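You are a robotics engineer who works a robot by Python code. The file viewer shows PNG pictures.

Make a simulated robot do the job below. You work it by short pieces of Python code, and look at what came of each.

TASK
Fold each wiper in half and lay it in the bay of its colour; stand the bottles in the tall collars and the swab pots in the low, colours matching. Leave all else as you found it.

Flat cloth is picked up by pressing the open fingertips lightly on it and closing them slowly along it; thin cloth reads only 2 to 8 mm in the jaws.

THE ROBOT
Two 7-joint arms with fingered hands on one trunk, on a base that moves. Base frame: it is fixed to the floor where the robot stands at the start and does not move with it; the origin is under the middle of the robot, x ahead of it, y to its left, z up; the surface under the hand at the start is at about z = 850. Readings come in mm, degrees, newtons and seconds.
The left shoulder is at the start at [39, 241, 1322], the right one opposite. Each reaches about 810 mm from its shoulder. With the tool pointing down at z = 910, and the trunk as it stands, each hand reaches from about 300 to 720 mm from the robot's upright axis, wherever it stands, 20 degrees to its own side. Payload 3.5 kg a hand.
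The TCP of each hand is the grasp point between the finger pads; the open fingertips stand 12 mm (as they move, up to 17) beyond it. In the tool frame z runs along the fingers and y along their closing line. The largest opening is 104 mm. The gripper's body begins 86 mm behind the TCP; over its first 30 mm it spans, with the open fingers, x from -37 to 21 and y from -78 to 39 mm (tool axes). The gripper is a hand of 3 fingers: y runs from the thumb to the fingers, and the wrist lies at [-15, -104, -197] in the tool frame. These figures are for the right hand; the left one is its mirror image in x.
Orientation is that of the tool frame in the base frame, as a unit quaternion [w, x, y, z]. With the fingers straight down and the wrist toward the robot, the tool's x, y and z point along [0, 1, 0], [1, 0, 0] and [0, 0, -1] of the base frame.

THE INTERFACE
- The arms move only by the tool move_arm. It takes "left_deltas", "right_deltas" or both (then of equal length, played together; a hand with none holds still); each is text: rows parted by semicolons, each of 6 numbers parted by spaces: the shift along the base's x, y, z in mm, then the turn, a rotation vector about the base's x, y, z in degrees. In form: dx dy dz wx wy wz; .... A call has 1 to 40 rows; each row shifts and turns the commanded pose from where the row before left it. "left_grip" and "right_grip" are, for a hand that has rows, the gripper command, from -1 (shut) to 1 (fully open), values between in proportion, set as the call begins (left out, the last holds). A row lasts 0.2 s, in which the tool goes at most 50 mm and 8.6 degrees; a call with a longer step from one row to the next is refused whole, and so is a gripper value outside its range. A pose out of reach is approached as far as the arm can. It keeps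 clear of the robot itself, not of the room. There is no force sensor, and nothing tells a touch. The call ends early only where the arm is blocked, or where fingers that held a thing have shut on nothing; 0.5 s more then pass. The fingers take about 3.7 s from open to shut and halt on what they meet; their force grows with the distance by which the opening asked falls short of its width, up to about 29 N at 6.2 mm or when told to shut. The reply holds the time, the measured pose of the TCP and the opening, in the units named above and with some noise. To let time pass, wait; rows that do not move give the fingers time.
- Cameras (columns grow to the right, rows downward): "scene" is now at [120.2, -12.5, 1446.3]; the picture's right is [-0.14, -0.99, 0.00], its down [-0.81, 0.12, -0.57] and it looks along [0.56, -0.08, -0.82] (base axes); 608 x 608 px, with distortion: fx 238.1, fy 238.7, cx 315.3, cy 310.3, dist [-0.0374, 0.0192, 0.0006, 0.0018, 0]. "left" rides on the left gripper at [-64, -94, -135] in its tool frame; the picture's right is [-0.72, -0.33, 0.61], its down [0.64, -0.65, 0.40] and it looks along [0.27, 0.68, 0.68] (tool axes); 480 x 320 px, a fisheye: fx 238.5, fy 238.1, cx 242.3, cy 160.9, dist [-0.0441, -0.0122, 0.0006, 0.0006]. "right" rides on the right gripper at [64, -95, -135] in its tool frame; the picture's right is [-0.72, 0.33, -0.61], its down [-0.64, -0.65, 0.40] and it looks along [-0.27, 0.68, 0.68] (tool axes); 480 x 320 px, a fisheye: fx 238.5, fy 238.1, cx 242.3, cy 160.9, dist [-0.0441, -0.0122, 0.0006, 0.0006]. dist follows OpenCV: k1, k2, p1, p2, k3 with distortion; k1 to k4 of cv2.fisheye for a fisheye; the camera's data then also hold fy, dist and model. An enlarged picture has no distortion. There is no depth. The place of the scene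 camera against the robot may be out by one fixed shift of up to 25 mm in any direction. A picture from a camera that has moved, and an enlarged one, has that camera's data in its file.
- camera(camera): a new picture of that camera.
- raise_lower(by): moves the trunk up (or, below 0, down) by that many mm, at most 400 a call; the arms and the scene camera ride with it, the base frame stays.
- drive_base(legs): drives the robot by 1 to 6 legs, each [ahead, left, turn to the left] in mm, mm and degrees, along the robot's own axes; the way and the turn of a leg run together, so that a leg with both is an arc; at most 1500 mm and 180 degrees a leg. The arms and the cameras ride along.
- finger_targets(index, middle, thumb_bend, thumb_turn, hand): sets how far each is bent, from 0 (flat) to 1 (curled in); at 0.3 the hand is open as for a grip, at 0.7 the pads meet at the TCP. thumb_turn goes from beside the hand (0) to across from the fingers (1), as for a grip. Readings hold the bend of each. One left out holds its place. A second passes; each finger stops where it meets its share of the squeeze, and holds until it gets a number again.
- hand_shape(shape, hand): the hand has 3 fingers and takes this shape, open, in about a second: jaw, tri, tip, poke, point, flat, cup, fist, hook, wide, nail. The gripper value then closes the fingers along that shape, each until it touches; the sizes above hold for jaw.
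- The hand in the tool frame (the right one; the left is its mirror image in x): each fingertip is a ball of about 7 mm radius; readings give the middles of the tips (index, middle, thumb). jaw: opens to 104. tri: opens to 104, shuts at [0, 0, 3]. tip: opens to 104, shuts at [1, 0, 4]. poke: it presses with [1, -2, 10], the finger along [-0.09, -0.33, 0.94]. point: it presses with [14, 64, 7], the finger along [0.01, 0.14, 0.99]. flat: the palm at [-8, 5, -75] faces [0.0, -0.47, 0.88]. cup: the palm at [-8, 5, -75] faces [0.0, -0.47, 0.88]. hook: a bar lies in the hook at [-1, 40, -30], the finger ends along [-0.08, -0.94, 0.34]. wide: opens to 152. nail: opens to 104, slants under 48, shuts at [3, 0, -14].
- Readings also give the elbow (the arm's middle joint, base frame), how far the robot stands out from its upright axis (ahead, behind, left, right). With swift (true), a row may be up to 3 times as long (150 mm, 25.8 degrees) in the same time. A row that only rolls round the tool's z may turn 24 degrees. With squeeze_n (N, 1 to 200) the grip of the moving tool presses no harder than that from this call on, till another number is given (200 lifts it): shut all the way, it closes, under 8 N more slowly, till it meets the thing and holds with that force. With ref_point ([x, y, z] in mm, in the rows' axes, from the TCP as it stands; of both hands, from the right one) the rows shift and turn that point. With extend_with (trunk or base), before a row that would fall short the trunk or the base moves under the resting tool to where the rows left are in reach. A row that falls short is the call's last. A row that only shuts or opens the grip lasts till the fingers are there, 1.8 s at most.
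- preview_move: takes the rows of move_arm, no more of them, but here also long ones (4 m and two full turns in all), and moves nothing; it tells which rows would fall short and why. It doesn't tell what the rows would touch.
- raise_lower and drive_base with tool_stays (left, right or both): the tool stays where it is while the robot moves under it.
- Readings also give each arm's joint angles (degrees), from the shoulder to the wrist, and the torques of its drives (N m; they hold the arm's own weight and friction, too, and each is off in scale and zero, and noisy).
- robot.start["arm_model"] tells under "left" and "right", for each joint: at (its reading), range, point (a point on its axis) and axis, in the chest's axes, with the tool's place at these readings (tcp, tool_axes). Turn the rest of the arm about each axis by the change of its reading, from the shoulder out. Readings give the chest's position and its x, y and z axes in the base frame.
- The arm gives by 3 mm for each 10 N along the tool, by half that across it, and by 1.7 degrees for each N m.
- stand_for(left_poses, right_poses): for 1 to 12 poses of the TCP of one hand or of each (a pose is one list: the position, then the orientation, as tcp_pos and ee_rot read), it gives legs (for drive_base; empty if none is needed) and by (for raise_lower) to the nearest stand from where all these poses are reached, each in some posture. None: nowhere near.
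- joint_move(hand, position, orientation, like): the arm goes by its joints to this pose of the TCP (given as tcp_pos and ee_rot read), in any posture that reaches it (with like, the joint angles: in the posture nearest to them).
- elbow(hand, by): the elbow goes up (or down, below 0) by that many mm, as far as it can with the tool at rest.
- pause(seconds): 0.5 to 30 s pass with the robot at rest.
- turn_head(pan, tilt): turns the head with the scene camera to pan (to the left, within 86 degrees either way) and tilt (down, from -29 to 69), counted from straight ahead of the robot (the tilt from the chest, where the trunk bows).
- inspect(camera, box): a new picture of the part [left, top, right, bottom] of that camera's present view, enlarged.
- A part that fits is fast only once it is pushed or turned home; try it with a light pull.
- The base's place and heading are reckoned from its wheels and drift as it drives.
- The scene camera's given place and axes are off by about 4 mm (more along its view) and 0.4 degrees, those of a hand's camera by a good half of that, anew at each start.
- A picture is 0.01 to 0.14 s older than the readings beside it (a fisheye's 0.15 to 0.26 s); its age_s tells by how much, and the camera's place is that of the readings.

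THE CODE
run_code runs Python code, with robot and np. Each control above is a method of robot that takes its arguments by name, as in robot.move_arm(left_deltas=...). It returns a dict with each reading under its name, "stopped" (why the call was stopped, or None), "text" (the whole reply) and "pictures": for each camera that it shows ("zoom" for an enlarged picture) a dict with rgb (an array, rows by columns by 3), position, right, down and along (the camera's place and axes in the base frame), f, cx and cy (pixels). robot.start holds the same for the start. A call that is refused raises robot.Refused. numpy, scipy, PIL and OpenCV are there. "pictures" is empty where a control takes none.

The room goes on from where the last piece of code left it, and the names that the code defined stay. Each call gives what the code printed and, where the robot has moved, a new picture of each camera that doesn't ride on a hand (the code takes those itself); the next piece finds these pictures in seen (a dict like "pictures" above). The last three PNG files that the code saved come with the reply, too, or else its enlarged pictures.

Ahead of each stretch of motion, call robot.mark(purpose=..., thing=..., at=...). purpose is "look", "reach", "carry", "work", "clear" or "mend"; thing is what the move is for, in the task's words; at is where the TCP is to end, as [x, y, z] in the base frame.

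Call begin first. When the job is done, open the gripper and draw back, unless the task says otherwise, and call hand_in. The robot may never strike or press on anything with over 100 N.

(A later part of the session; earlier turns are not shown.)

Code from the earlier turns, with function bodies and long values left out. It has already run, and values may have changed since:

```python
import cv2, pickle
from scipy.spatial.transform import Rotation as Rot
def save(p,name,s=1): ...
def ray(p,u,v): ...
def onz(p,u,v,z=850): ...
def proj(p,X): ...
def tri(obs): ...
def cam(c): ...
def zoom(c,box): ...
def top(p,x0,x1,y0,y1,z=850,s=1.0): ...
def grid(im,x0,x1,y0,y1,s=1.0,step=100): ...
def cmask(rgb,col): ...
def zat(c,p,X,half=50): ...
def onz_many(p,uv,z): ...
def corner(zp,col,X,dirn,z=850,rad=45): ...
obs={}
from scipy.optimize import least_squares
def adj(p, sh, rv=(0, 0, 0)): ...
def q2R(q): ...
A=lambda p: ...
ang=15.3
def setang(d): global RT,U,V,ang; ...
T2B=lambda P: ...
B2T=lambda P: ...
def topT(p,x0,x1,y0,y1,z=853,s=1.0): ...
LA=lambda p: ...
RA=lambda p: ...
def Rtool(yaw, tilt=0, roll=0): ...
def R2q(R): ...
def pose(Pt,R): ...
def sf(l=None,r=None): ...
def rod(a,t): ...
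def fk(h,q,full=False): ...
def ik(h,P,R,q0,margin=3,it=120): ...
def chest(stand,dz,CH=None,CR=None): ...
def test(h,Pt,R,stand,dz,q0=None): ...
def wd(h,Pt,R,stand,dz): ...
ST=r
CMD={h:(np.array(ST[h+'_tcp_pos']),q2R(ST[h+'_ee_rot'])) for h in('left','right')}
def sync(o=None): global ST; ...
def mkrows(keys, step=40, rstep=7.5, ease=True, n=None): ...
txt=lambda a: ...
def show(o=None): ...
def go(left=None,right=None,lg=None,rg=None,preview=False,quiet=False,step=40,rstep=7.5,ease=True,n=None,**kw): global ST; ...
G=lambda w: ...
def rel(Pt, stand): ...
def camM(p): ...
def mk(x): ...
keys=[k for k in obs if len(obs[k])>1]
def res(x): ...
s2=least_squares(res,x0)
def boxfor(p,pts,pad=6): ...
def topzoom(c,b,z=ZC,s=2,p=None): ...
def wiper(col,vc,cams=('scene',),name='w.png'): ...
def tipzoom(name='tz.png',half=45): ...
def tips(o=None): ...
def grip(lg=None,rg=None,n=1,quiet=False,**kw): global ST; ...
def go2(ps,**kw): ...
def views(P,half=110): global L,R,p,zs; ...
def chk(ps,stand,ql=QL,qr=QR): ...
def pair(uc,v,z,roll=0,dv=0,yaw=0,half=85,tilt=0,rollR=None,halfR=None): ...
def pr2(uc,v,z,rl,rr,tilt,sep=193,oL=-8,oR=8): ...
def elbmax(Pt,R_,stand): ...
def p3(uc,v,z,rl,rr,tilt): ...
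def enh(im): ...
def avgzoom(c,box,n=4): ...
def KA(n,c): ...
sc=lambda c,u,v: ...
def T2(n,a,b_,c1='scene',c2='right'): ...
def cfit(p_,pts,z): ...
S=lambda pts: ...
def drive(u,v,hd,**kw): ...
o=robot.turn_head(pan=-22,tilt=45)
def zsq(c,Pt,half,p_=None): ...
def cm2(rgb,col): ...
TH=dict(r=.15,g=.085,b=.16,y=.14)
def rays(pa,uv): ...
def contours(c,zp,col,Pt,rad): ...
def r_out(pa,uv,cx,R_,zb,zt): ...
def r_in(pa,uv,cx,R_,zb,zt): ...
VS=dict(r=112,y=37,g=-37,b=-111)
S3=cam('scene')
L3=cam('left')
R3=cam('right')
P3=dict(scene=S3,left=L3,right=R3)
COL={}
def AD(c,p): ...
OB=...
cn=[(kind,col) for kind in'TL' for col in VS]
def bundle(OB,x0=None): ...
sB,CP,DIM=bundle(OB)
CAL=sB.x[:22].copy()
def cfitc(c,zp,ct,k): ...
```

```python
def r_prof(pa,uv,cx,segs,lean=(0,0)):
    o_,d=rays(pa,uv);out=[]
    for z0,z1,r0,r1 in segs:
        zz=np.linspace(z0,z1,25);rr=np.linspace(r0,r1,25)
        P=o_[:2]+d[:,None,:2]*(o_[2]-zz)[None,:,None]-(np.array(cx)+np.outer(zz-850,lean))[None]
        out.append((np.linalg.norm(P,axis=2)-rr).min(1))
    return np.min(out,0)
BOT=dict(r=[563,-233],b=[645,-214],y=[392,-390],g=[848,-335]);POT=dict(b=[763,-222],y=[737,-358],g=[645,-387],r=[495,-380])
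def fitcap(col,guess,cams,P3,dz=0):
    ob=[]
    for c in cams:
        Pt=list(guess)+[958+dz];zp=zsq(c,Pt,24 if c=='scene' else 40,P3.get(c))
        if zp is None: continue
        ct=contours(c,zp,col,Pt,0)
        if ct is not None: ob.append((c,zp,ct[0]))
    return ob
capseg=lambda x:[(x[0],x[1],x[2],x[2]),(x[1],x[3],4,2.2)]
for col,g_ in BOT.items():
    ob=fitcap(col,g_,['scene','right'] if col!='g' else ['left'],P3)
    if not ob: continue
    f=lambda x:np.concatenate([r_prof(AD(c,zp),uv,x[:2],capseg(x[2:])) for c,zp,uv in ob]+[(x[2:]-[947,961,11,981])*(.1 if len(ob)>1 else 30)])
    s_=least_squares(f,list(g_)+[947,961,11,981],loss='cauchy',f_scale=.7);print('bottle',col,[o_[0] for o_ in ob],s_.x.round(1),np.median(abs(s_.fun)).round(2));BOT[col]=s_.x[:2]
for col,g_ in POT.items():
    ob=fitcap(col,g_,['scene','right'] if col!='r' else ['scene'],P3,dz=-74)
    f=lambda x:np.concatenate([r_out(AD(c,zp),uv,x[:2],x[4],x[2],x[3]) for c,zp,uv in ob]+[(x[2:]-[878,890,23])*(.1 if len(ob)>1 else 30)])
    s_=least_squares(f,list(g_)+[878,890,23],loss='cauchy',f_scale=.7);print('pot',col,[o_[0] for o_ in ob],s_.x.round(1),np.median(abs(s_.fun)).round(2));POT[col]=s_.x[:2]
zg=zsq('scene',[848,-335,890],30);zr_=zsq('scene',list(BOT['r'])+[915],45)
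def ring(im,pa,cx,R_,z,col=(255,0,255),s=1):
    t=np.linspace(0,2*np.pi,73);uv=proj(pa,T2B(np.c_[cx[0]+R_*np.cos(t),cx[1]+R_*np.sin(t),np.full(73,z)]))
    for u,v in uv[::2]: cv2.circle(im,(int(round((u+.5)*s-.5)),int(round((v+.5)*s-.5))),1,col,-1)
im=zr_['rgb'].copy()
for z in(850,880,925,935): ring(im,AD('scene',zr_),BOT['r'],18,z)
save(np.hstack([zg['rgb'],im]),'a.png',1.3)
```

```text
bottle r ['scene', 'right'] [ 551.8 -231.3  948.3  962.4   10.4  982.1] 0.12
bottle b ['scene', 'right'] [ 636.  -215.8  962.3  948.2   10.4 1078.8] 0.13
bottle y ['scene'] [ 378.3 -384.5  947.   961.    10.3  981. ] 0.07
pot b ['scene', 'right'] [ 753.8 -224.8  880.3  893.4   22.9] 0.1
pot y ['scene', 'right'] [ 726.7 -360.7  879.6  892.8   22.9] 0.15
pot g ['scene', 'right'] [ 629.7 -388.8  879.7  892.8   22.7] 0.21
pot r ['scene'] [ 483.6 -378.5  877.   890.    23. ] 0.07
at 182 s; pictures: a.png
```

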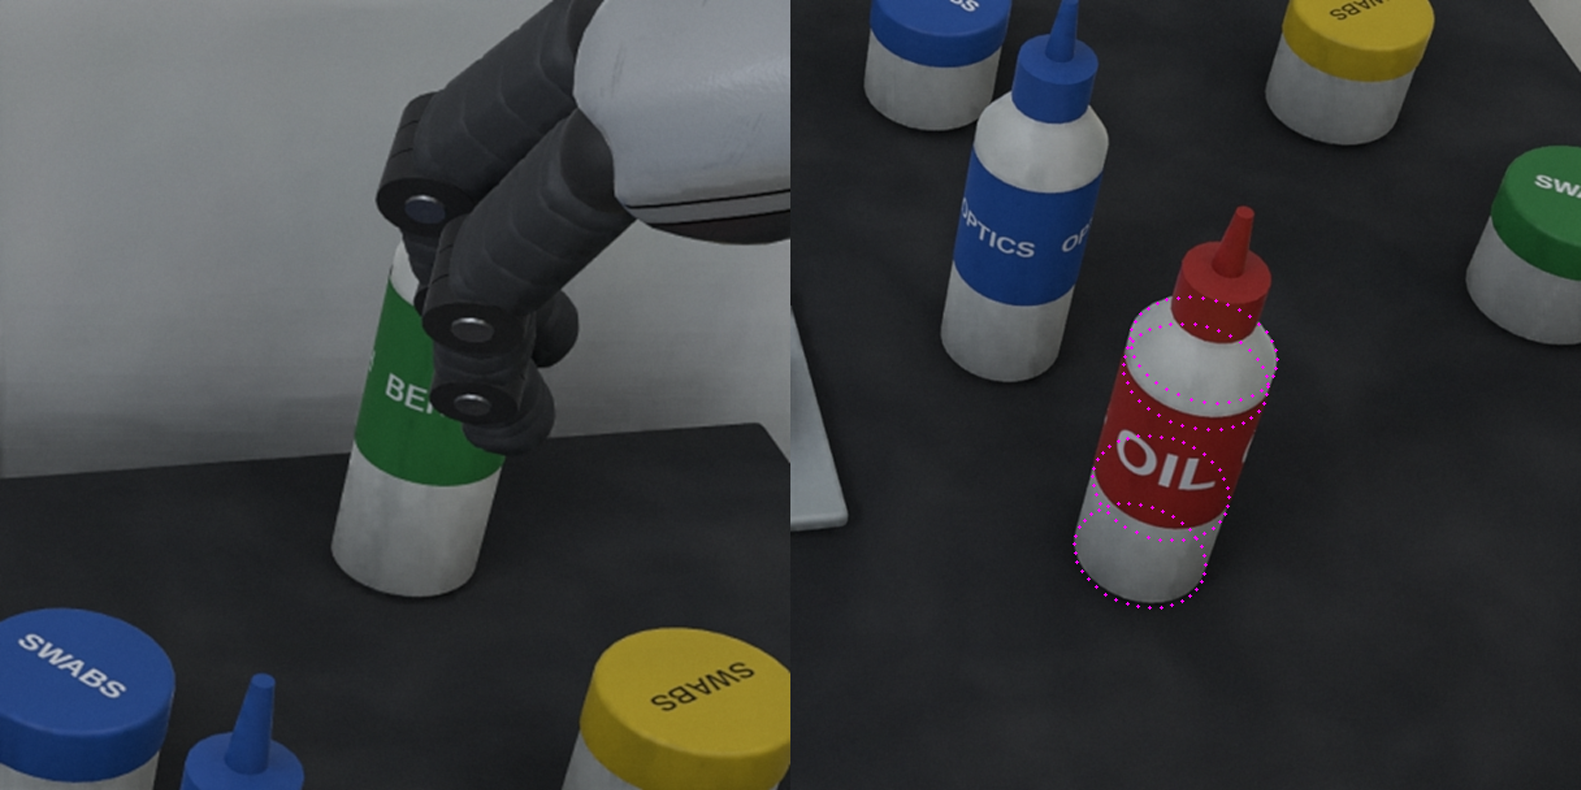

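```python
CAPD=[948.3,962.4,10.4,982.1]
def locate_b(col,cams,P3={},dz=0,guess=None):
    g_=BOT[col] if guess is None else guess;ob=fitcap(col,g_,cams,P3,dz);out={}
    for c,zp,uv in ob:
        s_=least_squares(lambda x:r_prof(AD(c,zp),uv,x,capseg(np.array(CAPD)+[dz,dz,0,dz])),g_,loss='cauchy',f_scale=.5);out[c]=s_.x;print(' bottle',col,c,s_.x.round(1),np.median(abs(s_.fun)).round(2))
    return out
def locate_p(col,cams,P3={},dz=0,guess=None):
    g_=POT[col] if guess is None else guess;ob=fitcap(col,g_,cams,P3,dz-72);out={}
    for c,zp,uv in ob:
        s_=least_squares(lambda x:r_out(AD(c,zp),uv,x,22.85,879.8+dz,893+dz),g_,loss='cauchy',f_scale=.5);out[c]=s_.x;print(' pot',col,c,s_.x.round(1),np.median(abs(s_.fun)).round(2))
    return out
for col in'rby': BOT[col]=np.mean(list(locate_b(col,['scene','right'] if col!='y' else ['scene'],P3).values()),0)
POT['r']=locate_p('r',['scene'],P3)['scene']
g0=cfit(AD('scene',zg),[(u/1.3,v/1.3) for u,v in((331,548),(345,578),(400,597),(450,590),(476,565))],852);print(g0);BOT['g']=g0[0]
print('back edge',B2T(onz(AD('scene',zg),758/1.3,423/1.3,851)).round(),B2T(onz(AD('scene',zg),0,478/1.3,851)).round())
RG=Rtool(62,0,-32)
def tcp_for(c,z,R_,off=(-2,0,3)): return np.r_[c,z]-B2T(R_@np.array(off))
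Pg=tcp_for(BOT['g'],922,RG);print(Pg)
zt_=B2T(RG[:,2])
path=[(Pg-zt_*70+[0,0,25],RG),(Pg-zt_*35+[0,0,5],RG),(Pg,RG)]
o=go(right=path,preview=True,step=25)
```

```text
bottle r scene [ 551.9 -231.3] 0.07
 bottle r right [ 551.7 -231.4] 0.11
 bottle b scene [ 635.9 -215.7] 0.08
 bottle b right [ 635.8 -215.9] 0.09
 bottle y scene [ 377.8 -383.2] 0.14
 pot r scene [ 481.8 -376.2] 0.12
(array([ 838.6, -340. ]), np.float64(36.3), np.float64(0.7))
back edge [ 884. -456.  851.] [ 889. -248.  851.]
[ 835.69876313 -338.45738499  923.48430576]
12 rows: every row is in reach
right fingertips at the last pose, as now bent (base frame): [[901.0, -46.0, 917.0], [915.0, -49.0, 926.0], [891.0, -117.0, 921.0]]
at 182 s; pictures: scene, 501_zoom.png, 502_zoom.png, 503_zoom.png
```

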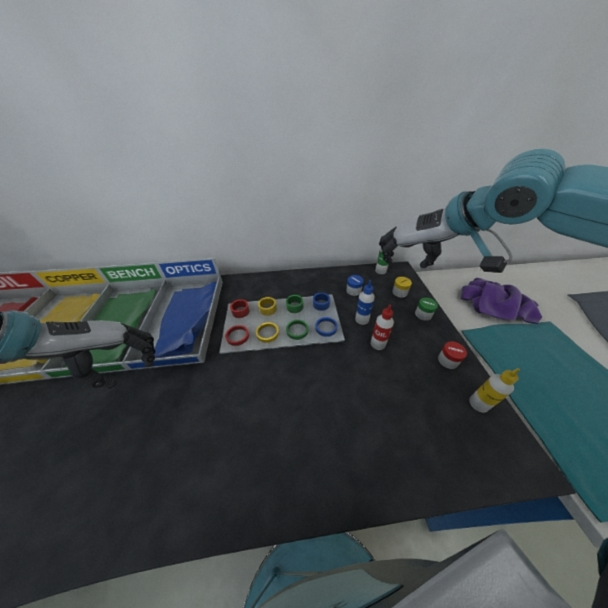

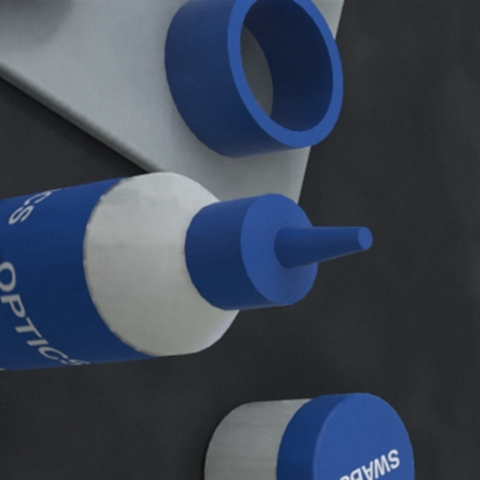

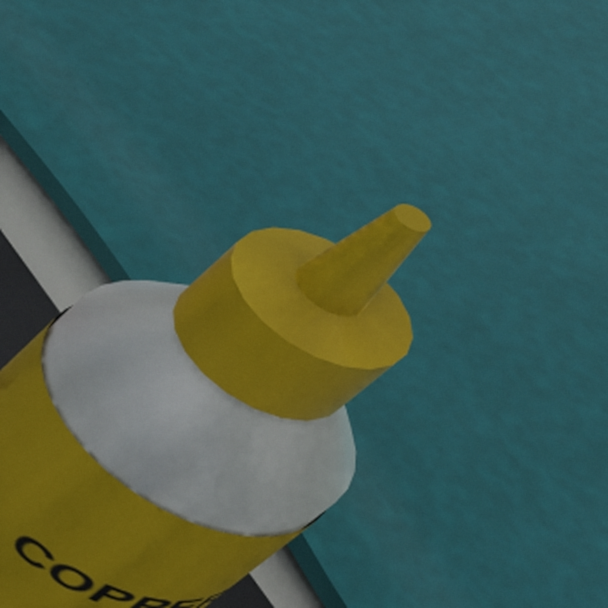

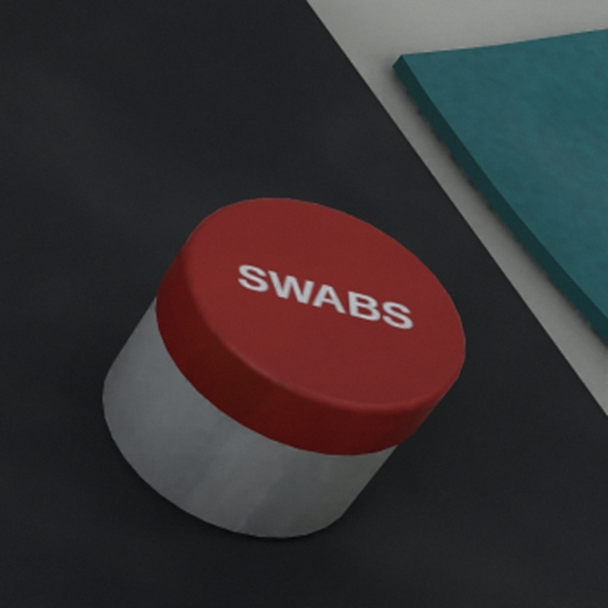

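```python
robot.mark(purpose='reach',thing='green bottle',at=list(map(float,T2B(Pg))))
o=go(right=[path[0]],step=35)
locate_b('g',['right','scene'])
R=cam('right');zr=zsq('right',list(BOT['g'])+[925],60,R);im=zr['rgb'].copy()
for z in(852,885,930): ring(im,AD('right',zr),BOT['g'],18,z)
zs=zsq('scene',list(BOT['g'])+[925],40);im2=zs['rgb'].copy()
for z in(852,885,930): ring(im2,AD('scene',zs),BOT['g'],18,z)
save(np.hstack([cv2.resize(im,(608,608)),im2]),'a.png',1.3)
```

```text
t 184.0 stopped None base [46.0, -2.0, 30.0] chest [91.0, 23.9, 1185.7] out [720.0, 240.0, 530.0, 560.0]
  left T [493.9 269.6 944.8] err [0. 0. 0.] rerr 0.0 open 45.9 bend [0.53, 0.52, 0.52, 1.0] q [80.7, 52.6, -74.2, 103.1, 91.4, -58.8, -18.9] elb [ 198.  498. 1128.]
     tips [[-6.0, 30.4, 4.2], [11.4, 30.2, 4.1], [0.1, -30.3, 3.2]] tq [11.0, 2.44, 6.91, 0.94, 0.11, 0.42, 0.0]
  right T [ 802.9 -320.5 1007.2] err [-0.1  0.6 -0.6] rerr 0.3 open 55.1 bend [0.48, 0.48, 0.5, 1.0] q [103.7, 59.3, -99.4, 64.4, 104.2, -40.3, -59.5] elb [ 400. -429. 1195.]
     tips [[6.6, 34.7, 4.5], [-11.1, 35.6, 3.8], [-0.5, -35.9, 2.9]] tq [12.84, -0.57, 6.62, -0.14, 0.16, 0.73, 0.09]
 bottle g right [ 838.8 -341.1] 0.31
 bottle g scene [ 839.4 -340.8] 0.42
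at 184 s; pictures: scene, a.png
```

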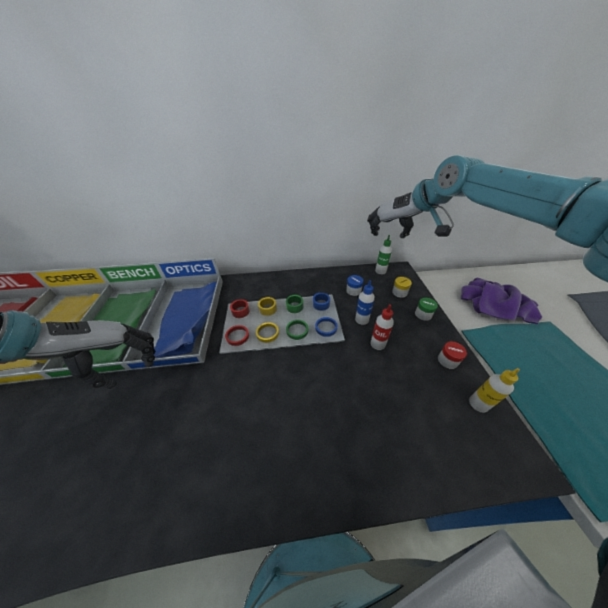

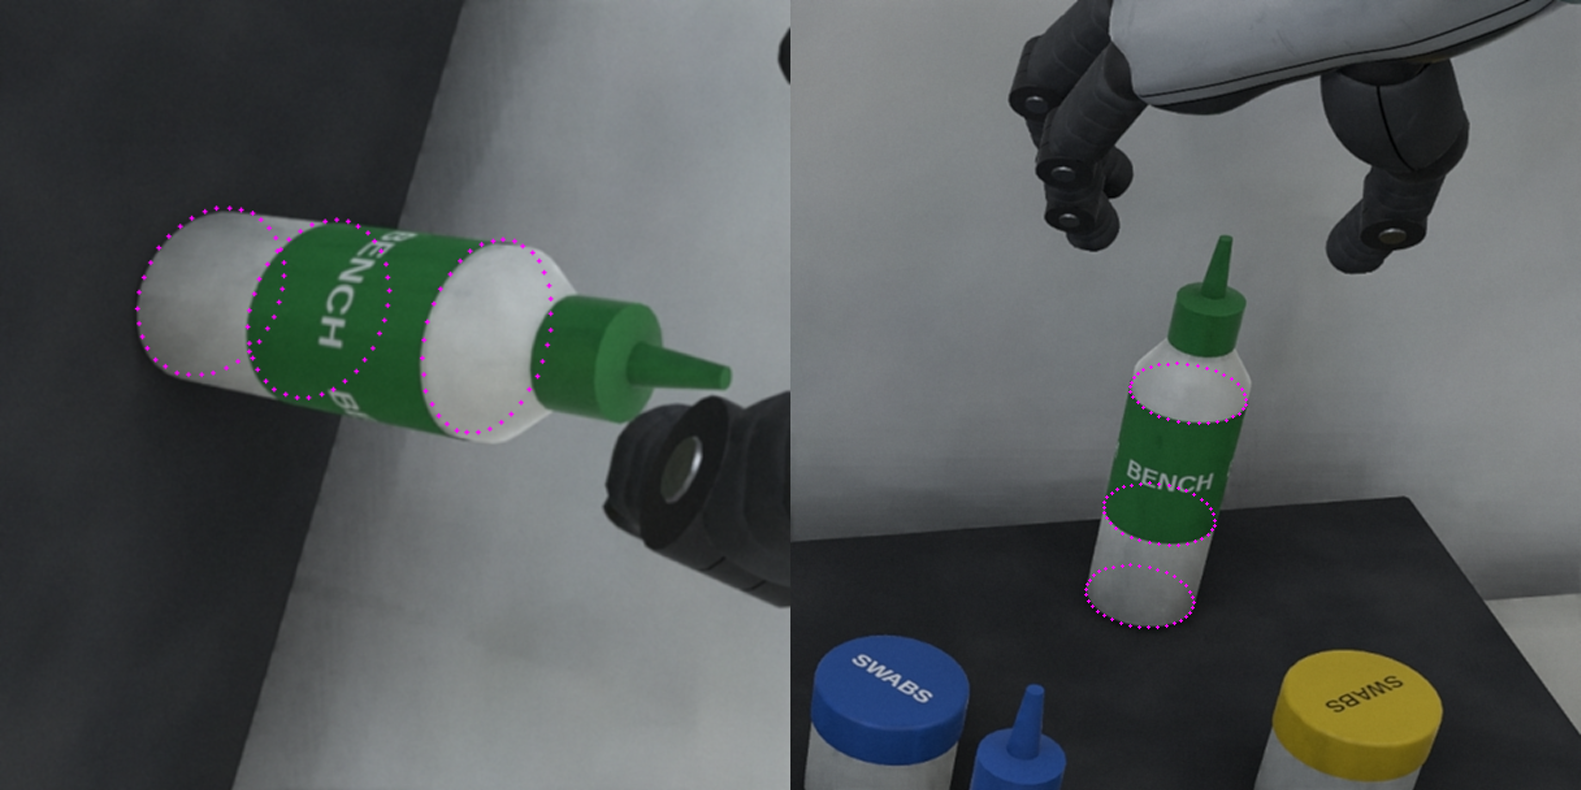

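```python
BOT['g']=np.array([839,-340.8]);Pg=tcp_for(BOT['g'],922,RG)
o=go(right=[(Pg-zt_*35+[0,0,5],RG),(Pg,RG)],step=22,quiet=True)
o=grip(rg=-1,n=1,squeeze_n=14);tips()
def overlay(c_,z0,name='a.png',zs_=(0,33,78),R_=18,extra=None,cams=('right','scene','left'),half=(70,34,45),zc=30):
    ims=[]
    for c,hf in zip(cams,half):
        zp=zsq(c,list(c_)+[z0+zc],hf)
        if zp is None: continue
        im=cv2.resize(zp['rgb'],(640,640),interpolation=cv2.INTER_CUBIC);s_=640/zp['rgb'].shape[0]
        for dz in zs_: ring(im,AD(c,zp),c_,R_,z0+dz,s=s_)
        if extra: ring(im,AD(c,zp),*extra,col=(0,255,255),s=s_)
        ims.append(im)
    save(np.hstack(ims),name)
overlay(BOT['g'],852,cams=('right','scene'),zc=50)
```

```text
t 187.3 stopped None base [46.0, -2.0, 30.0] chest [91.0, 23.9, 1185.7] out [740.0, 240.0, 530.0, 570.0]
  left T [493.9 269.6 944.8] err [0. 0. 0.] rerr 0.0 open 45.9 bend [0.53, 0.52, 0.52, 1.0] q [80.7, 52.6, -74.2, 103.1, 91.4, -58.8, -18.9] elb [ 198.  498. 1128.]
     tips [[-6.0, 30.4, 4.2], [11.4, 30.2, 4.1], [0.1, -30.3, 3.2]] tq [11.54, 2.23, 6.78, 1.64, 0.14, 0.45, 0.0]
  right T [ 835.4 -338.8  922.8] err [-0.7  0.5 -0.7] rerr 0.2 open 28.5 bend [0.6, 0.6, 0.58, 1.0] q [88.0, 48.5, -88.8, 40.1, 116.8, -38.4, -82.5] elb [ 429. -383. 1144.]
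     tips [[5.6, 20.4, 4.2], [-11.2, 19.5, 4.7], [0.5, -24.6, 3.1]] tq [13.46, 1.56, 5.45, -0.4, 0.34, 0.56, -0.02]
left [[508.2, 242.1, 940.5], [521.6, 253.2, 940.6], [475.0, 293.3, 941.7]] rot err tool [0. 0. 0.]
right [[842.7, -319.6, 916.2], [855.1, -327.2, 924.7], [824.9, -361.1, 920.0]] rot err tool [ 0.12  0.03 -0.08]
at 187 s; pictures: scene, a.png
```

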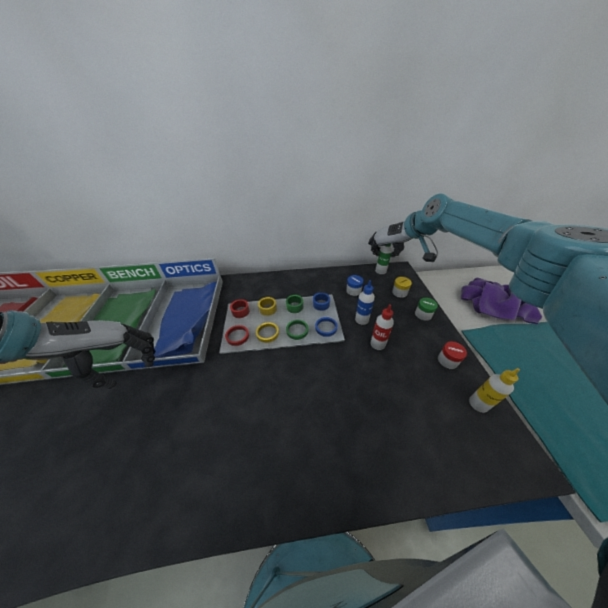

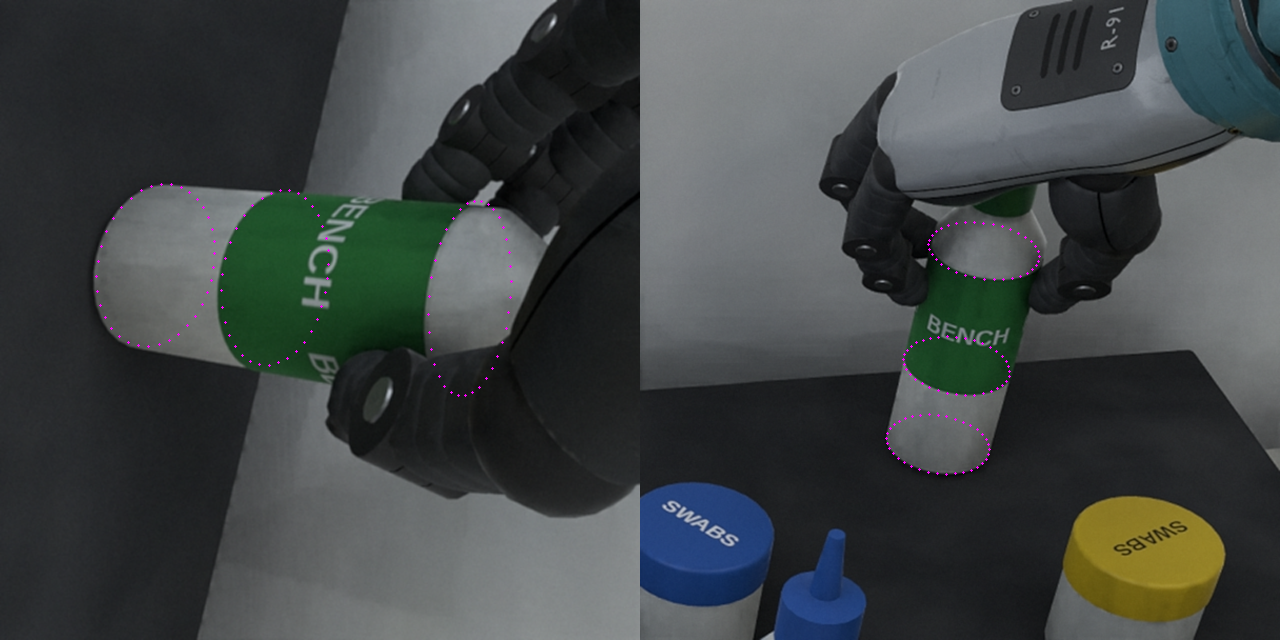

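```python
def hold(c_,z0):
    # remember where the thing's foot sits in the tool frame
    global HOFF,HR
    R_=q2R(ST['right_ee_rot']);HOFF=R_.T@(T2B(np.r_[c_,z0])-np.array(ST['right_tcp_pos']))
def foot(c_,z,R_): return (np.r_[c_,z]-B2T(R_@HOFF),R_)
def footnow(): return B2T(np.array(ST['right_tcp_pos'])+q2R(ST['right_ee_rot'])@HOFF)
hold(BOT['g'],852);print(HOFF)
tg=CP['T','g'];RG2=Rtool(55,0,-32)
robot.mark(purpose='carry',thing='green bottle',at=list(map(float,T2B(foot(tg,857,RG2)[0]))))
path=[foot(BOT['g']+[-1,0],875,RG),foot([822,-310],925,RG),foot([735,-100],928,RG2),foot(tg,910,RG2),foot(tg,888,RG2)]
o=go(right=path,step=28);print(footnow())
overlay(footnow()[:2],footnow()[2],extra=(tg,19.5,881.3),zc=10,half=(55,24,34))
```

```text
[33.95866863  0.11833497 62.26333293]
t 190.9 stopped None base [46.0, -2.0, 30.0] chest [91.1, 23.9, 1186.6] out [680.0, 240.0, 530.0, 460.0]
  left T [494.1 269.7 944.4] err [ 0.2  0.  -0.4] rerr 0.0 open 45.9 bend [0.53, 0.52, 0.52, 1.0] q [80.5, 52.5, -74.3, 103.0, 91.3, -58.6, -19.0] elb [ 198.  497. 1129.]
     tips [[-6.0, 30.4, 4.2], [11.4, 30.2, 4.1], [0.1, -30.3, 3.2]] tq [11.59, 2.08, 7.03, 1.37, 0.16, 0.36, 0.03]
  right T [701.  -39.2 957.7] err [-0.4  0.7 -1.1] rerr 0.3 open 28.1 bend [0.6, 0.6, 0.57, 1.0] q [105.4, 35.1, -109.5, 95.8, 46.9, -52.4, 29.4] elb [ 458. -319. 1207.]
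     tips [[5.6, 20.4, 4.2], [-11.2, 19.5, 4.7], [0.5, -24.6, 3.1]] tq [14.46, 0.29, 7.63, -0.28, -0.52, 0.36, -0.02]
[704.20955157 -41.74715544 886.895127  ]
at 191 s; pictures: scene, a.png
```

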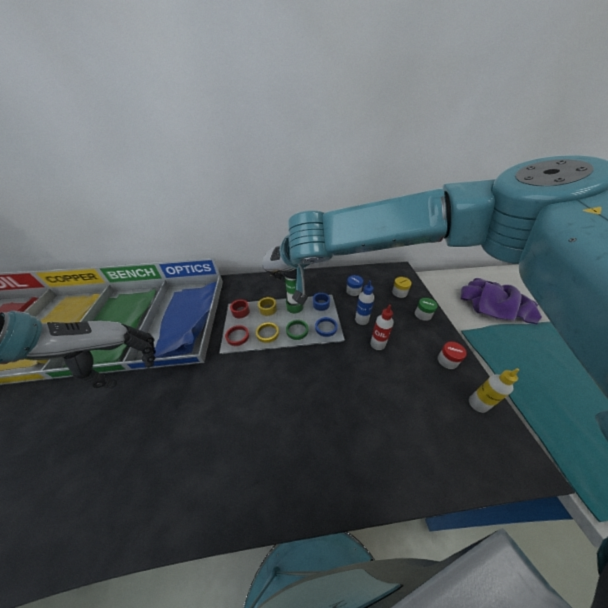

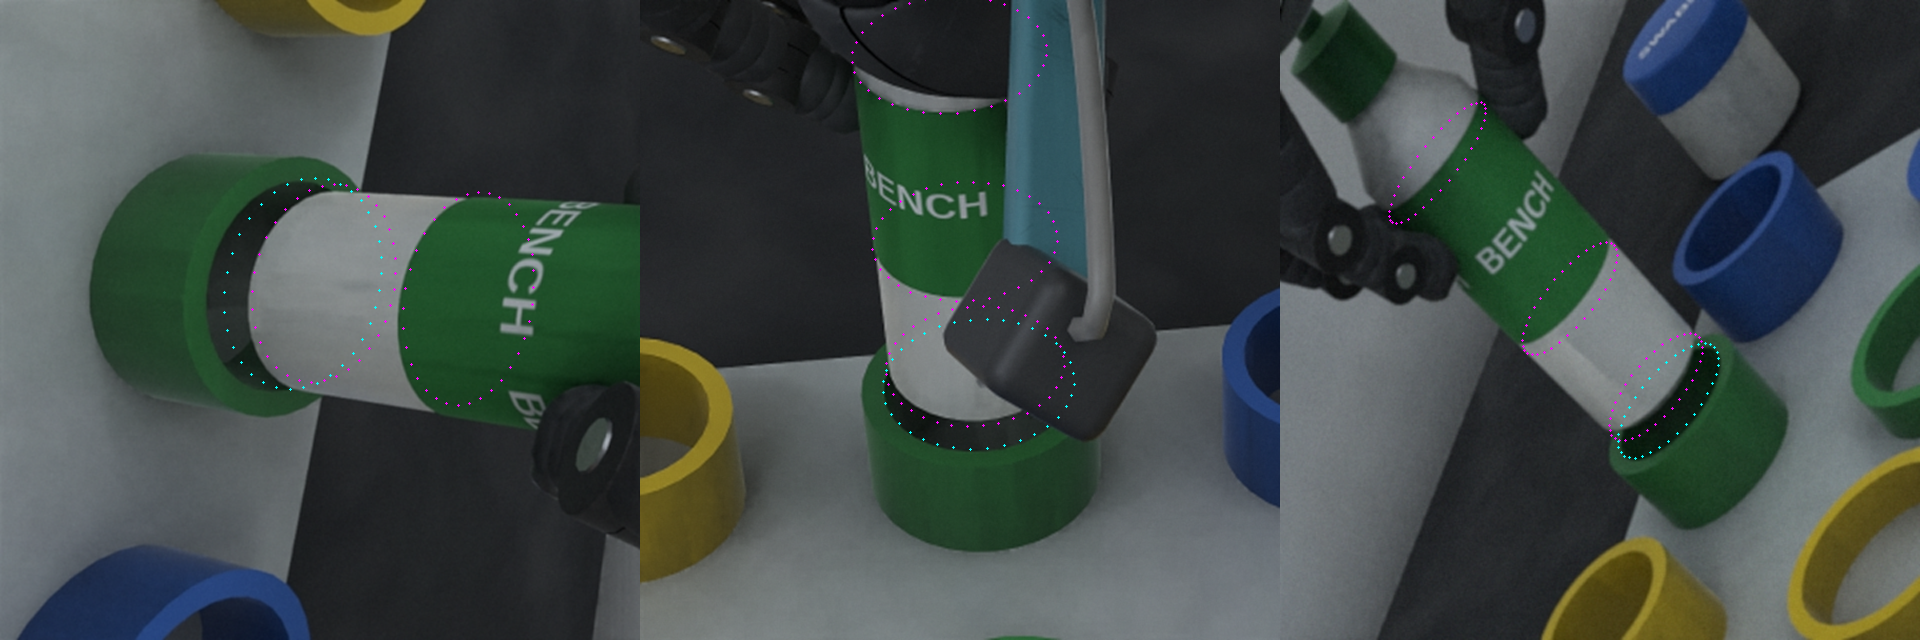

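```python
from scipy.ndimage import map_coordinates
def edges_obj(cam_T,c_,z0,R_,arcs,side,lean=(0,0)):
    a0=np.arctan2(cam_T[1]-c_[1],cam_T[0]-c_[0]);out=[];L_=np.array(lean)
    for dz in arcs:
        t=a0+np.radians(np.linspace(-75,75,31));out.append(np.c_[c_[0]+L_[0]*dz+R_*np.cos(t),c_[1]+L_[1]*dz+R_*np.sin(t),z0+dz-R_*(L_[0]*np.cos(t)+L_[1]*np.sin(t))])
    D=np.hypot(cam_T[0]-c_[0],cam_T[1]-c_[1]);b_=np.arccos(R_/D)
    if side:
      for sg in(-1,1):
        dz=np.linspace(*side,18);out.append(np.c_[c_[0]+L_[0]*dz+R_*np.cos(a0+sg*b_),c_[1]+L_[1]*dz+R_*np.sin(a0+sg*b_),z0+dz])
    return out
def edges_col(cam_T,c_,k,dz=0):
    zt,Ri,Ro=(DIM[1],19.5,23.7) if k=='T' else (DIM[2],23.6,27.8)
    a0=np.arctan2(cam_T[1]-c_[1],cam_T[0]-c_[0]);out=[]
    for R_,z,w in((Ri,zt,70),(Ro,DIM[0]-.4,80)):
        t=a0+np.radians(np.linspace(-w,w,31));out.append(np.c_[c_[0]+R_*np.cos(t),c_[1]+R_*np.sin(t),np.full(31,z+dz)])
    return out+edges_obj(cam_T,c_,DIM[0]+dz,Ro,[],(1,zt-DIM[0]-1))
def efit(items,model,x0,prior=None,wins=(3.5,1.8,1.0)):
    x=np.array(x0,float)
    for w in wins:
        M=[]
        for pa,img in items:
            cT=B2T(pa['position']);segs=model(cT,x);pxmm=pa['f']/np.linalg.norm(segs[0].mean(0)-cT)
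            uv=[proj(pa,T2B(sg)) for sg in segs];nn=[]
            for a in uv: g_=np.gradient(a,axis=0);g_/=np.linalg.norm(g_,axis=1)[:,None];nn.append(np.c_[-g_[:,1],g_[:,0]])
            uv=np.vstack(uv);nn=np.vstack(nn);ss=np.arange(-w*pxmm,w*pxmm+.01,.5)
            Q=uv[:,None]+nn[:,None]*ss[None,:,None]
            pr_=np.stack([map_coordinates(img[...,k],[Q[...,1],Q[...,0]],order=1,mode='nearest') for k in range(3)],-1)
            g_=np.linalg.norm(np.gradient(pr_,axis=1),axis=2);i=g_.argmax(1);ok=(g_.max(1)>1.0)&(i>0)&(i<len(ss)-1)
            M.append((pa,cT,uv+nn*ss[i][:,None],nn,ok,pxmm))
        def f(x):
            r=[(((proj(pa,T2B(np.vstack(model(cT,x))))-tg_)*nn).sum(1)/pm)[ok] for pa,cT,tg_,nn,ok,pm in M]
            return np.concatenate(r+([prior(x)] if prior else []))
        s_=least_squares(f,x,loss='cauchy',f_scale=.35*w/1.0 if w>1.5 else .3);x=s_.x
    return x,float(np.median(abs(s_.fun))),len(s_.fun)
def lineup(kind,col,cams=('right','scene','left'),draw=True):
    f0=footnow();tg=CP[kind,col];Z={}
    R_,arcs,side=(18,[0,33],(1,60)) if kind=='T' else (PR_,[0],(1,24))
    for c,hf in zip(('right','scene','left'),(55,24,34)):
        if c not in cams: continue
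        zp=zsq(c,list(f0[:2])+[f0[2]+5],hf)
        if zp is not None: Z[c]=(AD(c,zp),cv2.GaussianBlur(zp['rgb'].astype(np.float32),(0,0),1.3),zp)
    # seat each camera on the collar, then fit the held thing
    items=[]
    for c,(pa,img,zp) in Z.items():
        x,m,n=efit([(pa,img)],lambda cT,x:edges_col(cT,x[:2],kind,x[2]),[*tg,0],prior=lambda x:(x-[*tg,0])*.25,wins=(4.5,2,1))
        d=x-[*tg,0];print(' ',c,'collar seen off by',d.round(1),'fit %.2f'%m,n)
        items.append((adj(pa,-T2B(d)),img))
    x,m,n=efit(items,lambda cT,x:edges_obj(cT,x[:2],x[2],R_,arcs,side,x[3:5]),[*f0,0,0],prior=lambda x:np.r_[(x[:3]-f0)*.15,x[3:5]*30])
    print('  foot - collar',(x[:2]-tg).round(1),'z %.1f (reckoned %.1f)'%(x[2],f0[2]),'lean deg',np.degrees(x[3:5]).round(1),'fit %.2f'%m,n)
    ims=[]
    for (pa,img),(c,(_,_,zp)) in zip(items,Z.items()):
        s_=640/zp['rgb'].shape[0];im=cv2.resize(zp['rgb'],(640,640),interpolation=cv2.INTER_CUBIC);cT=B2T(pa['position'])
        for segs,cl in((edges_obj(cT,x[:2],x[2],R_,arcs,side,x[3:5]),(255,0,255)),(edges_col(cT,tg,kind),(0,255,255))):
            for u,v in proj(pa,T2B(np.vstack(segs))): cv2.circle(im,(int(round((u+.5)*s_-.5)),int(round((v+.5)*s_-.5))),1,cl,-1)
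        ims.append(im)
    save(np.hstack(ims),'a.png');return x
PR_=22
x=lineup('T','g')
```

```text
right collar seen off by [ 0.1 -0.7 -4.2] fit 0.08 101
  scene collar seen off by [ 2.7  0.  -3.2] fit 0.13 84
  left collar seen off by [ 3.  -2.8 -2.4] fit 0.19 100
  foot - collar [-1.1 -0.2] z 891.3 (reckoned 886.9) lean deg [-1.   0.5] fit 0.18 201
at 191 s; pictures: a.png
```

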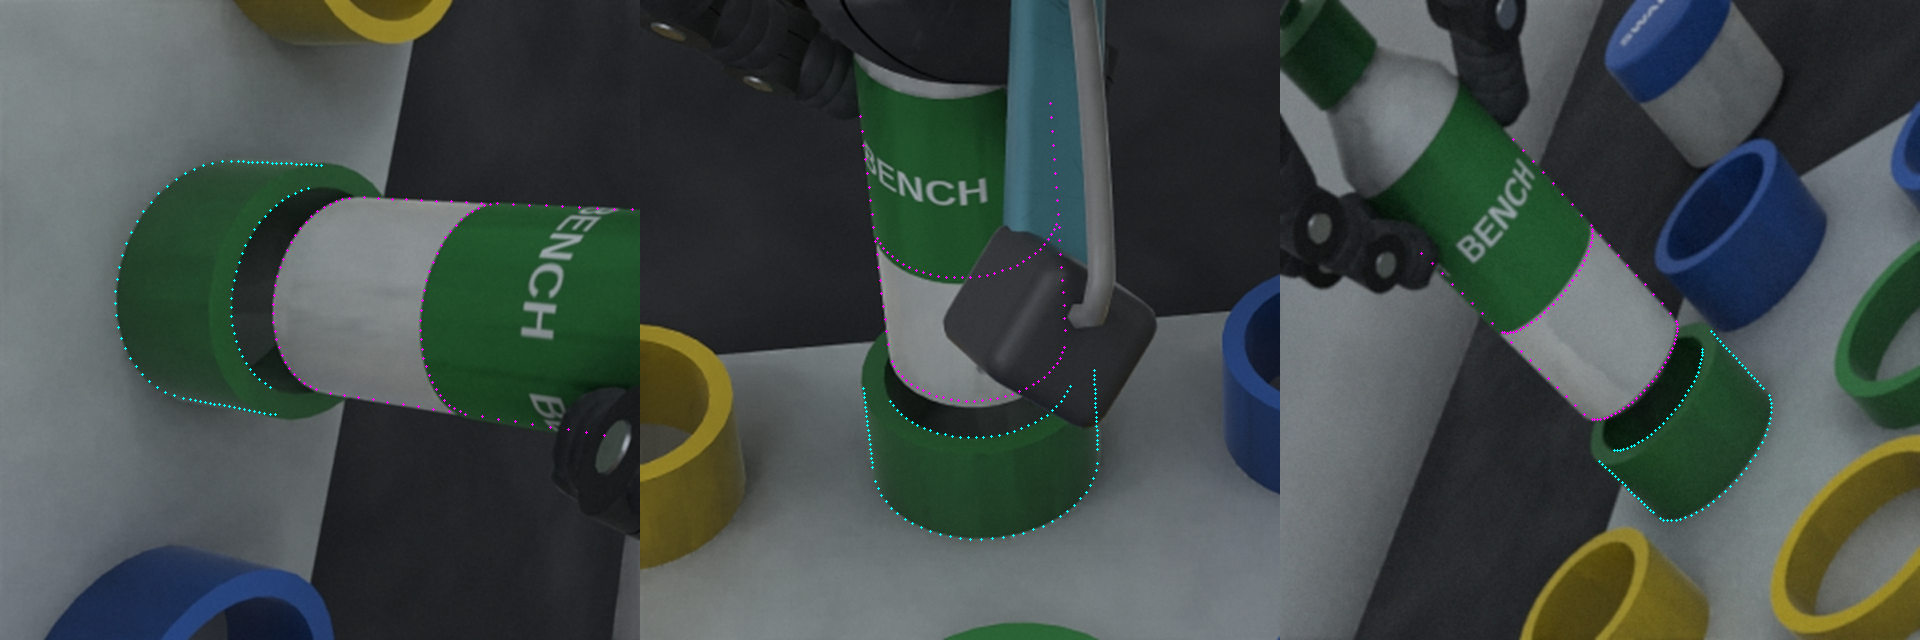

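```python
import inspect as _i
print(footnow(), tg)
show()
```

```text
[704.20955157 -41.74715544 886.895127  ] [704.97903708 -42.19192281]
t 190.9 stopped None base [46.0, -2.0, 30.0] chest [91.1, 23.9, 1186.6] out [680.0, 240.0, 530.0, 460.0]
  left T [494.1 269.7 944.4] err [ 0.2  0.  -0.4] rerr 0.0 open 45.9 bend [0.53, 0.52, 0.52, 1.0] q [80.5, 52.5, -74.3, 103.0, 91.3, -58.6, -19.0] elb [ 198.  497. 1129.]
     tips [[-6.0, 30.4, 4.2], [11.4, 30.2, 4.1], [0.1, -30.3, 3.2]] tq [11.59, 2.08, 7.03, 1.37, 0.16, 0.36, 0.03]
  right T [701.  -39.2 957.7] err [-0.4  0.7 -1.1] rerr 0.3 open 28.1 bend [0.6, 0.6, 0.57, 1.0] q [105.4, 35.1, -109.5, 95.8, 46.9, -52.4, 29.4] elb [ 458. -319. 1207.]
     tips [[5.6, 20.4, 4.2], [-11.2, 19.5, 4.7], [0.5, -24.6, 3.1]] tq [14.46, 0.29, 7.63, -0.28, -0.52, 0.36, -0.02]
at 191 s; pictures: none, as the robot has not moved
```

```python
t2=tg+np.array([.6,.2])
robot.mark(purpose='carry',thing='green bottle',at=list(map(float,T2B(foot(t2,853.5,RG2)[0]))))
o=go(right=[foot(t2,882,RG2),foot(t2,853.5,RG2)],step=8)
print(footnow())
views(list(tg)+[880],70)
```

```text
t 192.6 stopped None base [46.0, -2.0, 30.0] chest [90.2, 23.5, 1186.8] out [680.0, 240.0, 530.0, 460.0]
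  left T [493.4 269.6 945. ] err [-0.4  0.   0.2] rerr 0.0 open 45.9 bend [0.53, 0.52, 0.52, 1.0] q [80.5, 52.5, -74.3, 103.0, 91.3, -58.6, -19.0] elb [ 198.  497. 1129.]
     tips [[-6.0, 30.4, 4.2], [11.4, 30.2, 4.1], [0.1, -30.3, 3.2]] tq [10.77, 2.0, 6.96, 1.62, 0.12, 0.4, -0.05]
  right T [702.  -39.  927.6] err [-0.   0.7  3.3] rerr 0.1 open 28.5 bend [0.61, 0.6, 0.58, 1.0] q [101.2, 34.4, -109.6, 94.1, 42.1, -50.8, 31.8] elb [ 460. -316. 1188.]
     tips [[5.6, 18.8, 3.2], [-11.2, 19.5, 4.7], [-1.4, -23.3, 3.8]] tq [10.34, -0.84, 4.98, -0.39, 0.18, 0.2, 0.1]
[705.62949937 -41.38907328 856.80993545]
at 193 s; pictures: scene, LR.png, sz.png
```

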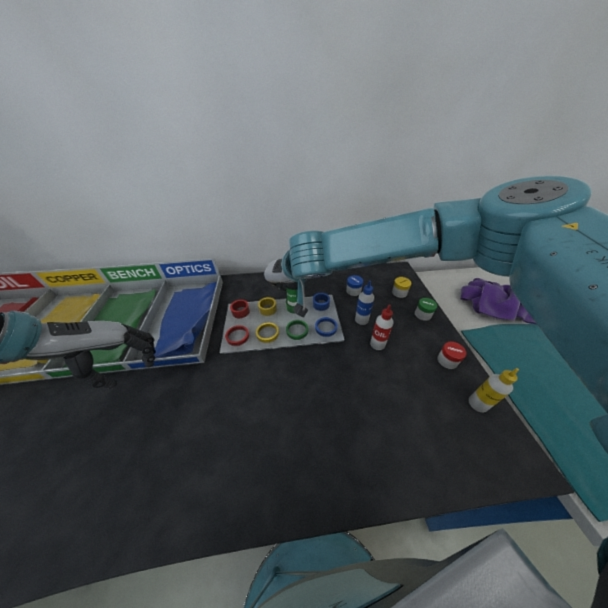

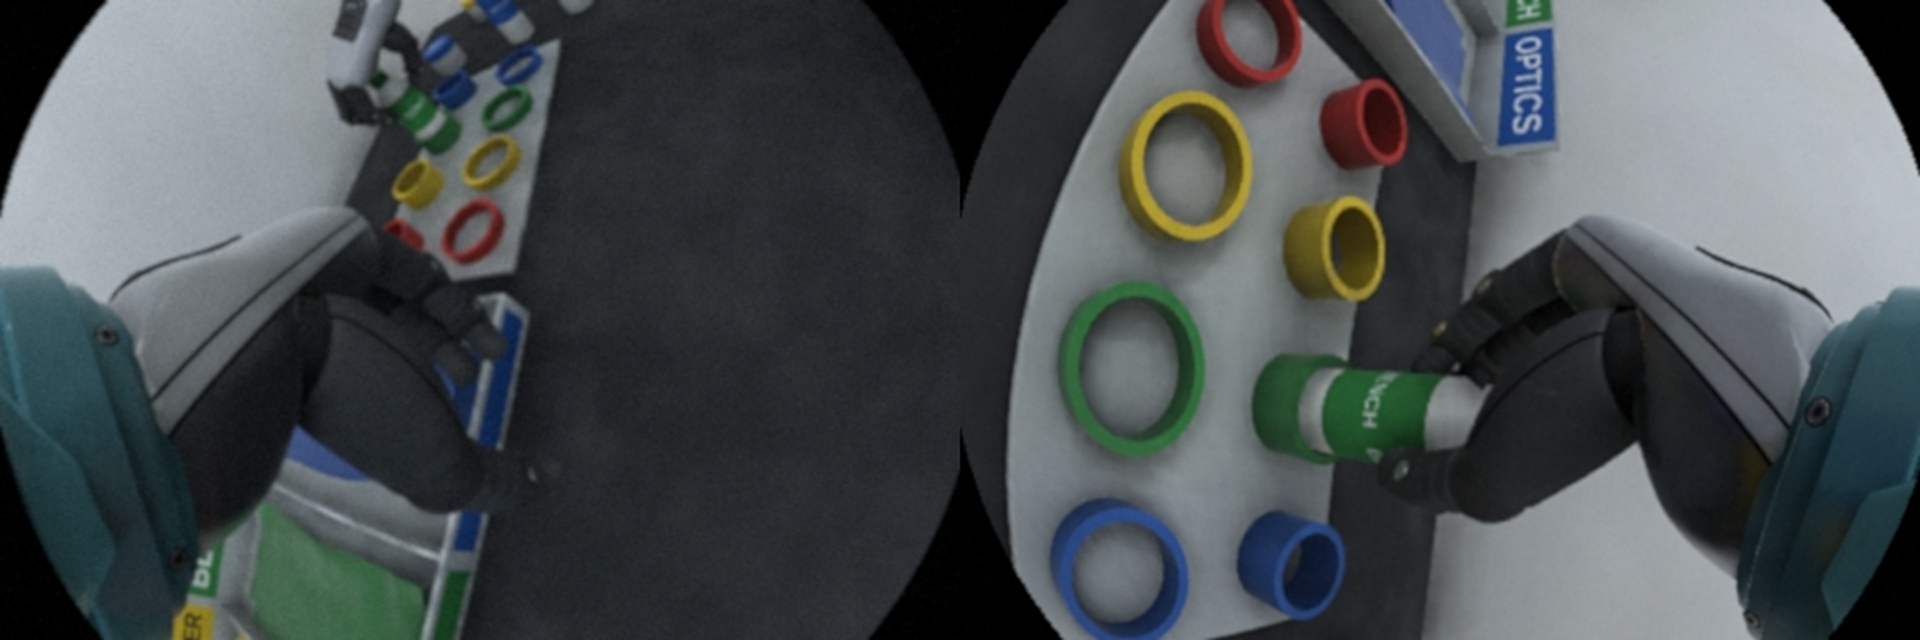

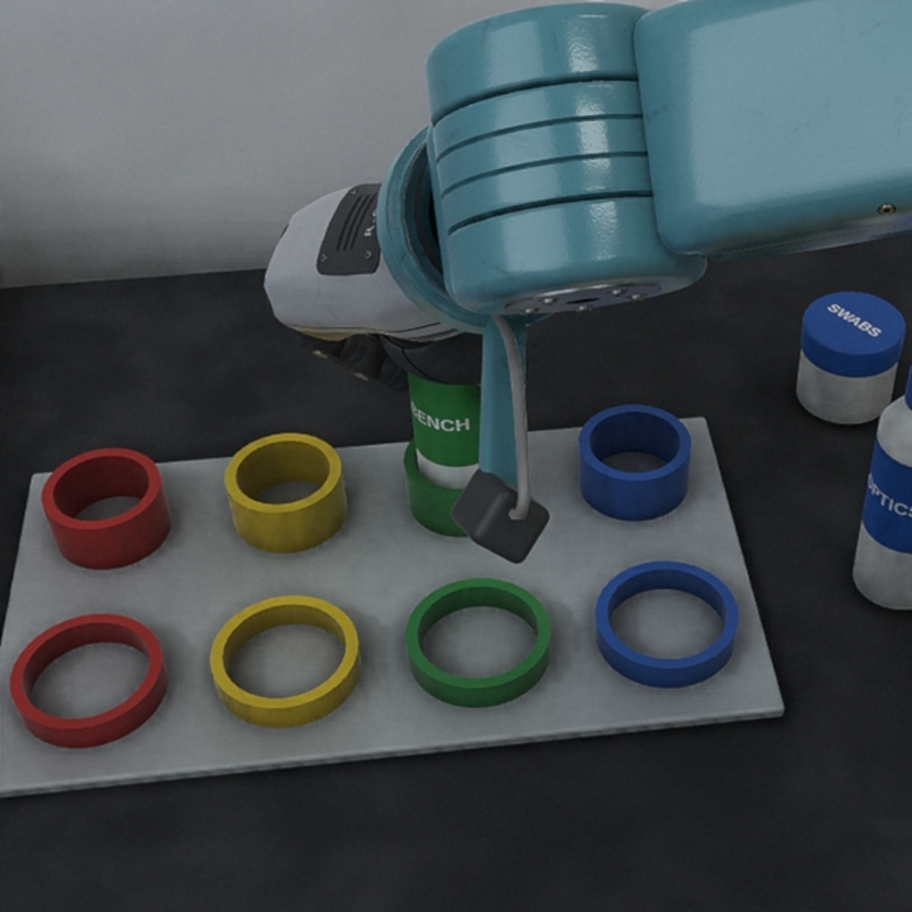

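```python
print('ztool',B2T(RG2[:,2]).round(2),'ytool',B2T(RG2[:,1]).round(2))
P0=B2T(CMD['right'][0]);print(P0)
RB=Rtool(25)
zt=B2T(RG2[:,2])
W=[(P0-zt*30+[0,0,8],RG2),(P0-zt*55+[0,0,38],RG2),(tcp_for(BOT['r'],1010,RB),RB),(tcp_for(BOT['r'],922,RB),RB)]
print([w[0].round() for w in W])
go(right=W,preview=True)
print(locate_b('r',['scene']),BOT)
```

```text
ztool [ 0.43 -0.3  -0.85] ytool [0.57 0.82 0.  ]
[702.07403757 -39.68215606 924.29765364]
[array([689., -31., 958.]), array([ 678.,  -23., 1009.]), array([ 551., -230., 1013.]), array([ 551., -230.,  925.])]
14 rows: every row is in reach
right fingertips at the last pose, as now bent (base frame): [[603.0, -42.0, 921.0], [615.0, -54.0, 921.0], [576.0, -76.0, 922.0]]
 bottle r scene [ 551.9 -231.3] 0.07
{'scene': array([ 551.89330159, -231.2775934 ])} {'r': array([ 551.81426878, -231.32545591]), 'b': array([ 635.85964255, -215.78351905]), 'y': array([ 377.79033533, -383.22981425]), 'g': array([ 839. , -340.8])}
at 193 s; pictures: scene, 545_zoom.png
```

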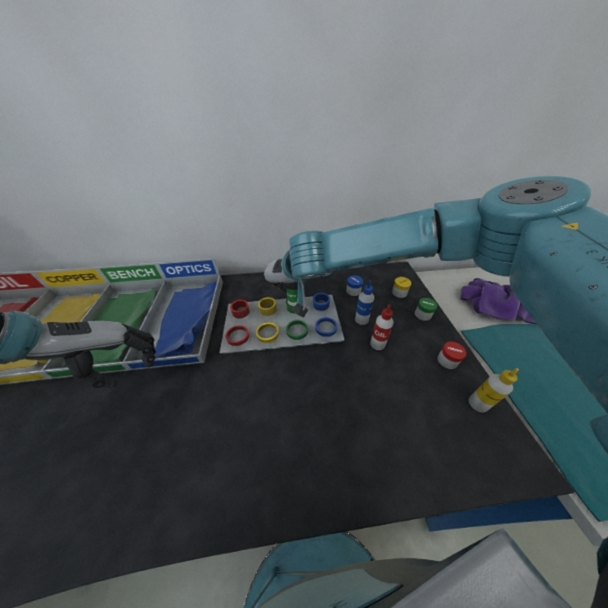

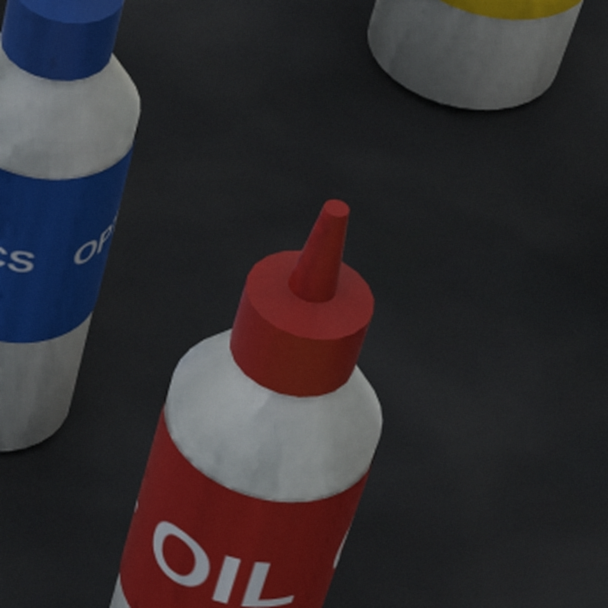

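```python
robot.mark(purpose='clear',thing='green bottle',at=list(map(float,T2B(W[1][0]))))
grip(rg=G(58),quiet=True)
o=go(right=W[:2],step=35,quiet=True)
robot.mark(purpose='reach',thing='red bottle',at=list(map(float,T2B(W[3][0]))))
o=go(right=[(W[1][0]*.6+W[2][0]*.4+[0,0,8],Rtool(43,0,-19)),(tcp_for(BOT['r'],1000,RB),RB)],step=45)
print(locate_b('r',['right','scene']))
views(list(BOT['r'])+[920],150)
```

```text
t 197.1 stopped None base [46.0, -1.9, 30.0] chest [91.4, 24.2, 1184.7] out [550.0, 240.0, 540.0, 600.0]
  left T [493.9 269.8 944.7] err [ 0.1  0.2 -0.1] rerr 0.0 open 45.9 bend [0.53, 0.52, 0.52, 1.0] q [80.8, 52.7, -74.2, 103.2, 91.4, -58.9, -18.8] elb [ 198.  498. 1128.]
     tips [[-6.0, 30.4, 4.2], [11.4, 30.2, 4.1], [0.1, -30.3, 3.2]] tq [11.56, 2.27, 7.18, 1.38, 0.09, 0.34, 0.01]
  right T [ 549.7 -228.3 1002.7] err [-1.3  1.2 -0.3] rerr 0.3 open 57.0 bend [0.48, 0.48, 0.49, 1.0] q [114.5, 84.9, -102.9, 130.1, 70.9, -61.1, 39.1] elb [ 292. -509. 1191.]
     tips [[5.7, 35.4, 3.6], [-10.8, 35.8, 3.5], [-0.3, -37.0, 3.1]] tq [6.8, -3.19, 6.95, -0.22, -0.18, 0.43, -0.04]
 bottle r right [ 550.6 -232.5] 0.09
 bottle r scene [ 552.  -231.3] 0.07
{'right': array([ 550.55947264, -232.46585299]), 'scene': array([ 552.01349321, -231.26248131])}
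at 197 s; pictures: scene, LR.png, sz.png
```

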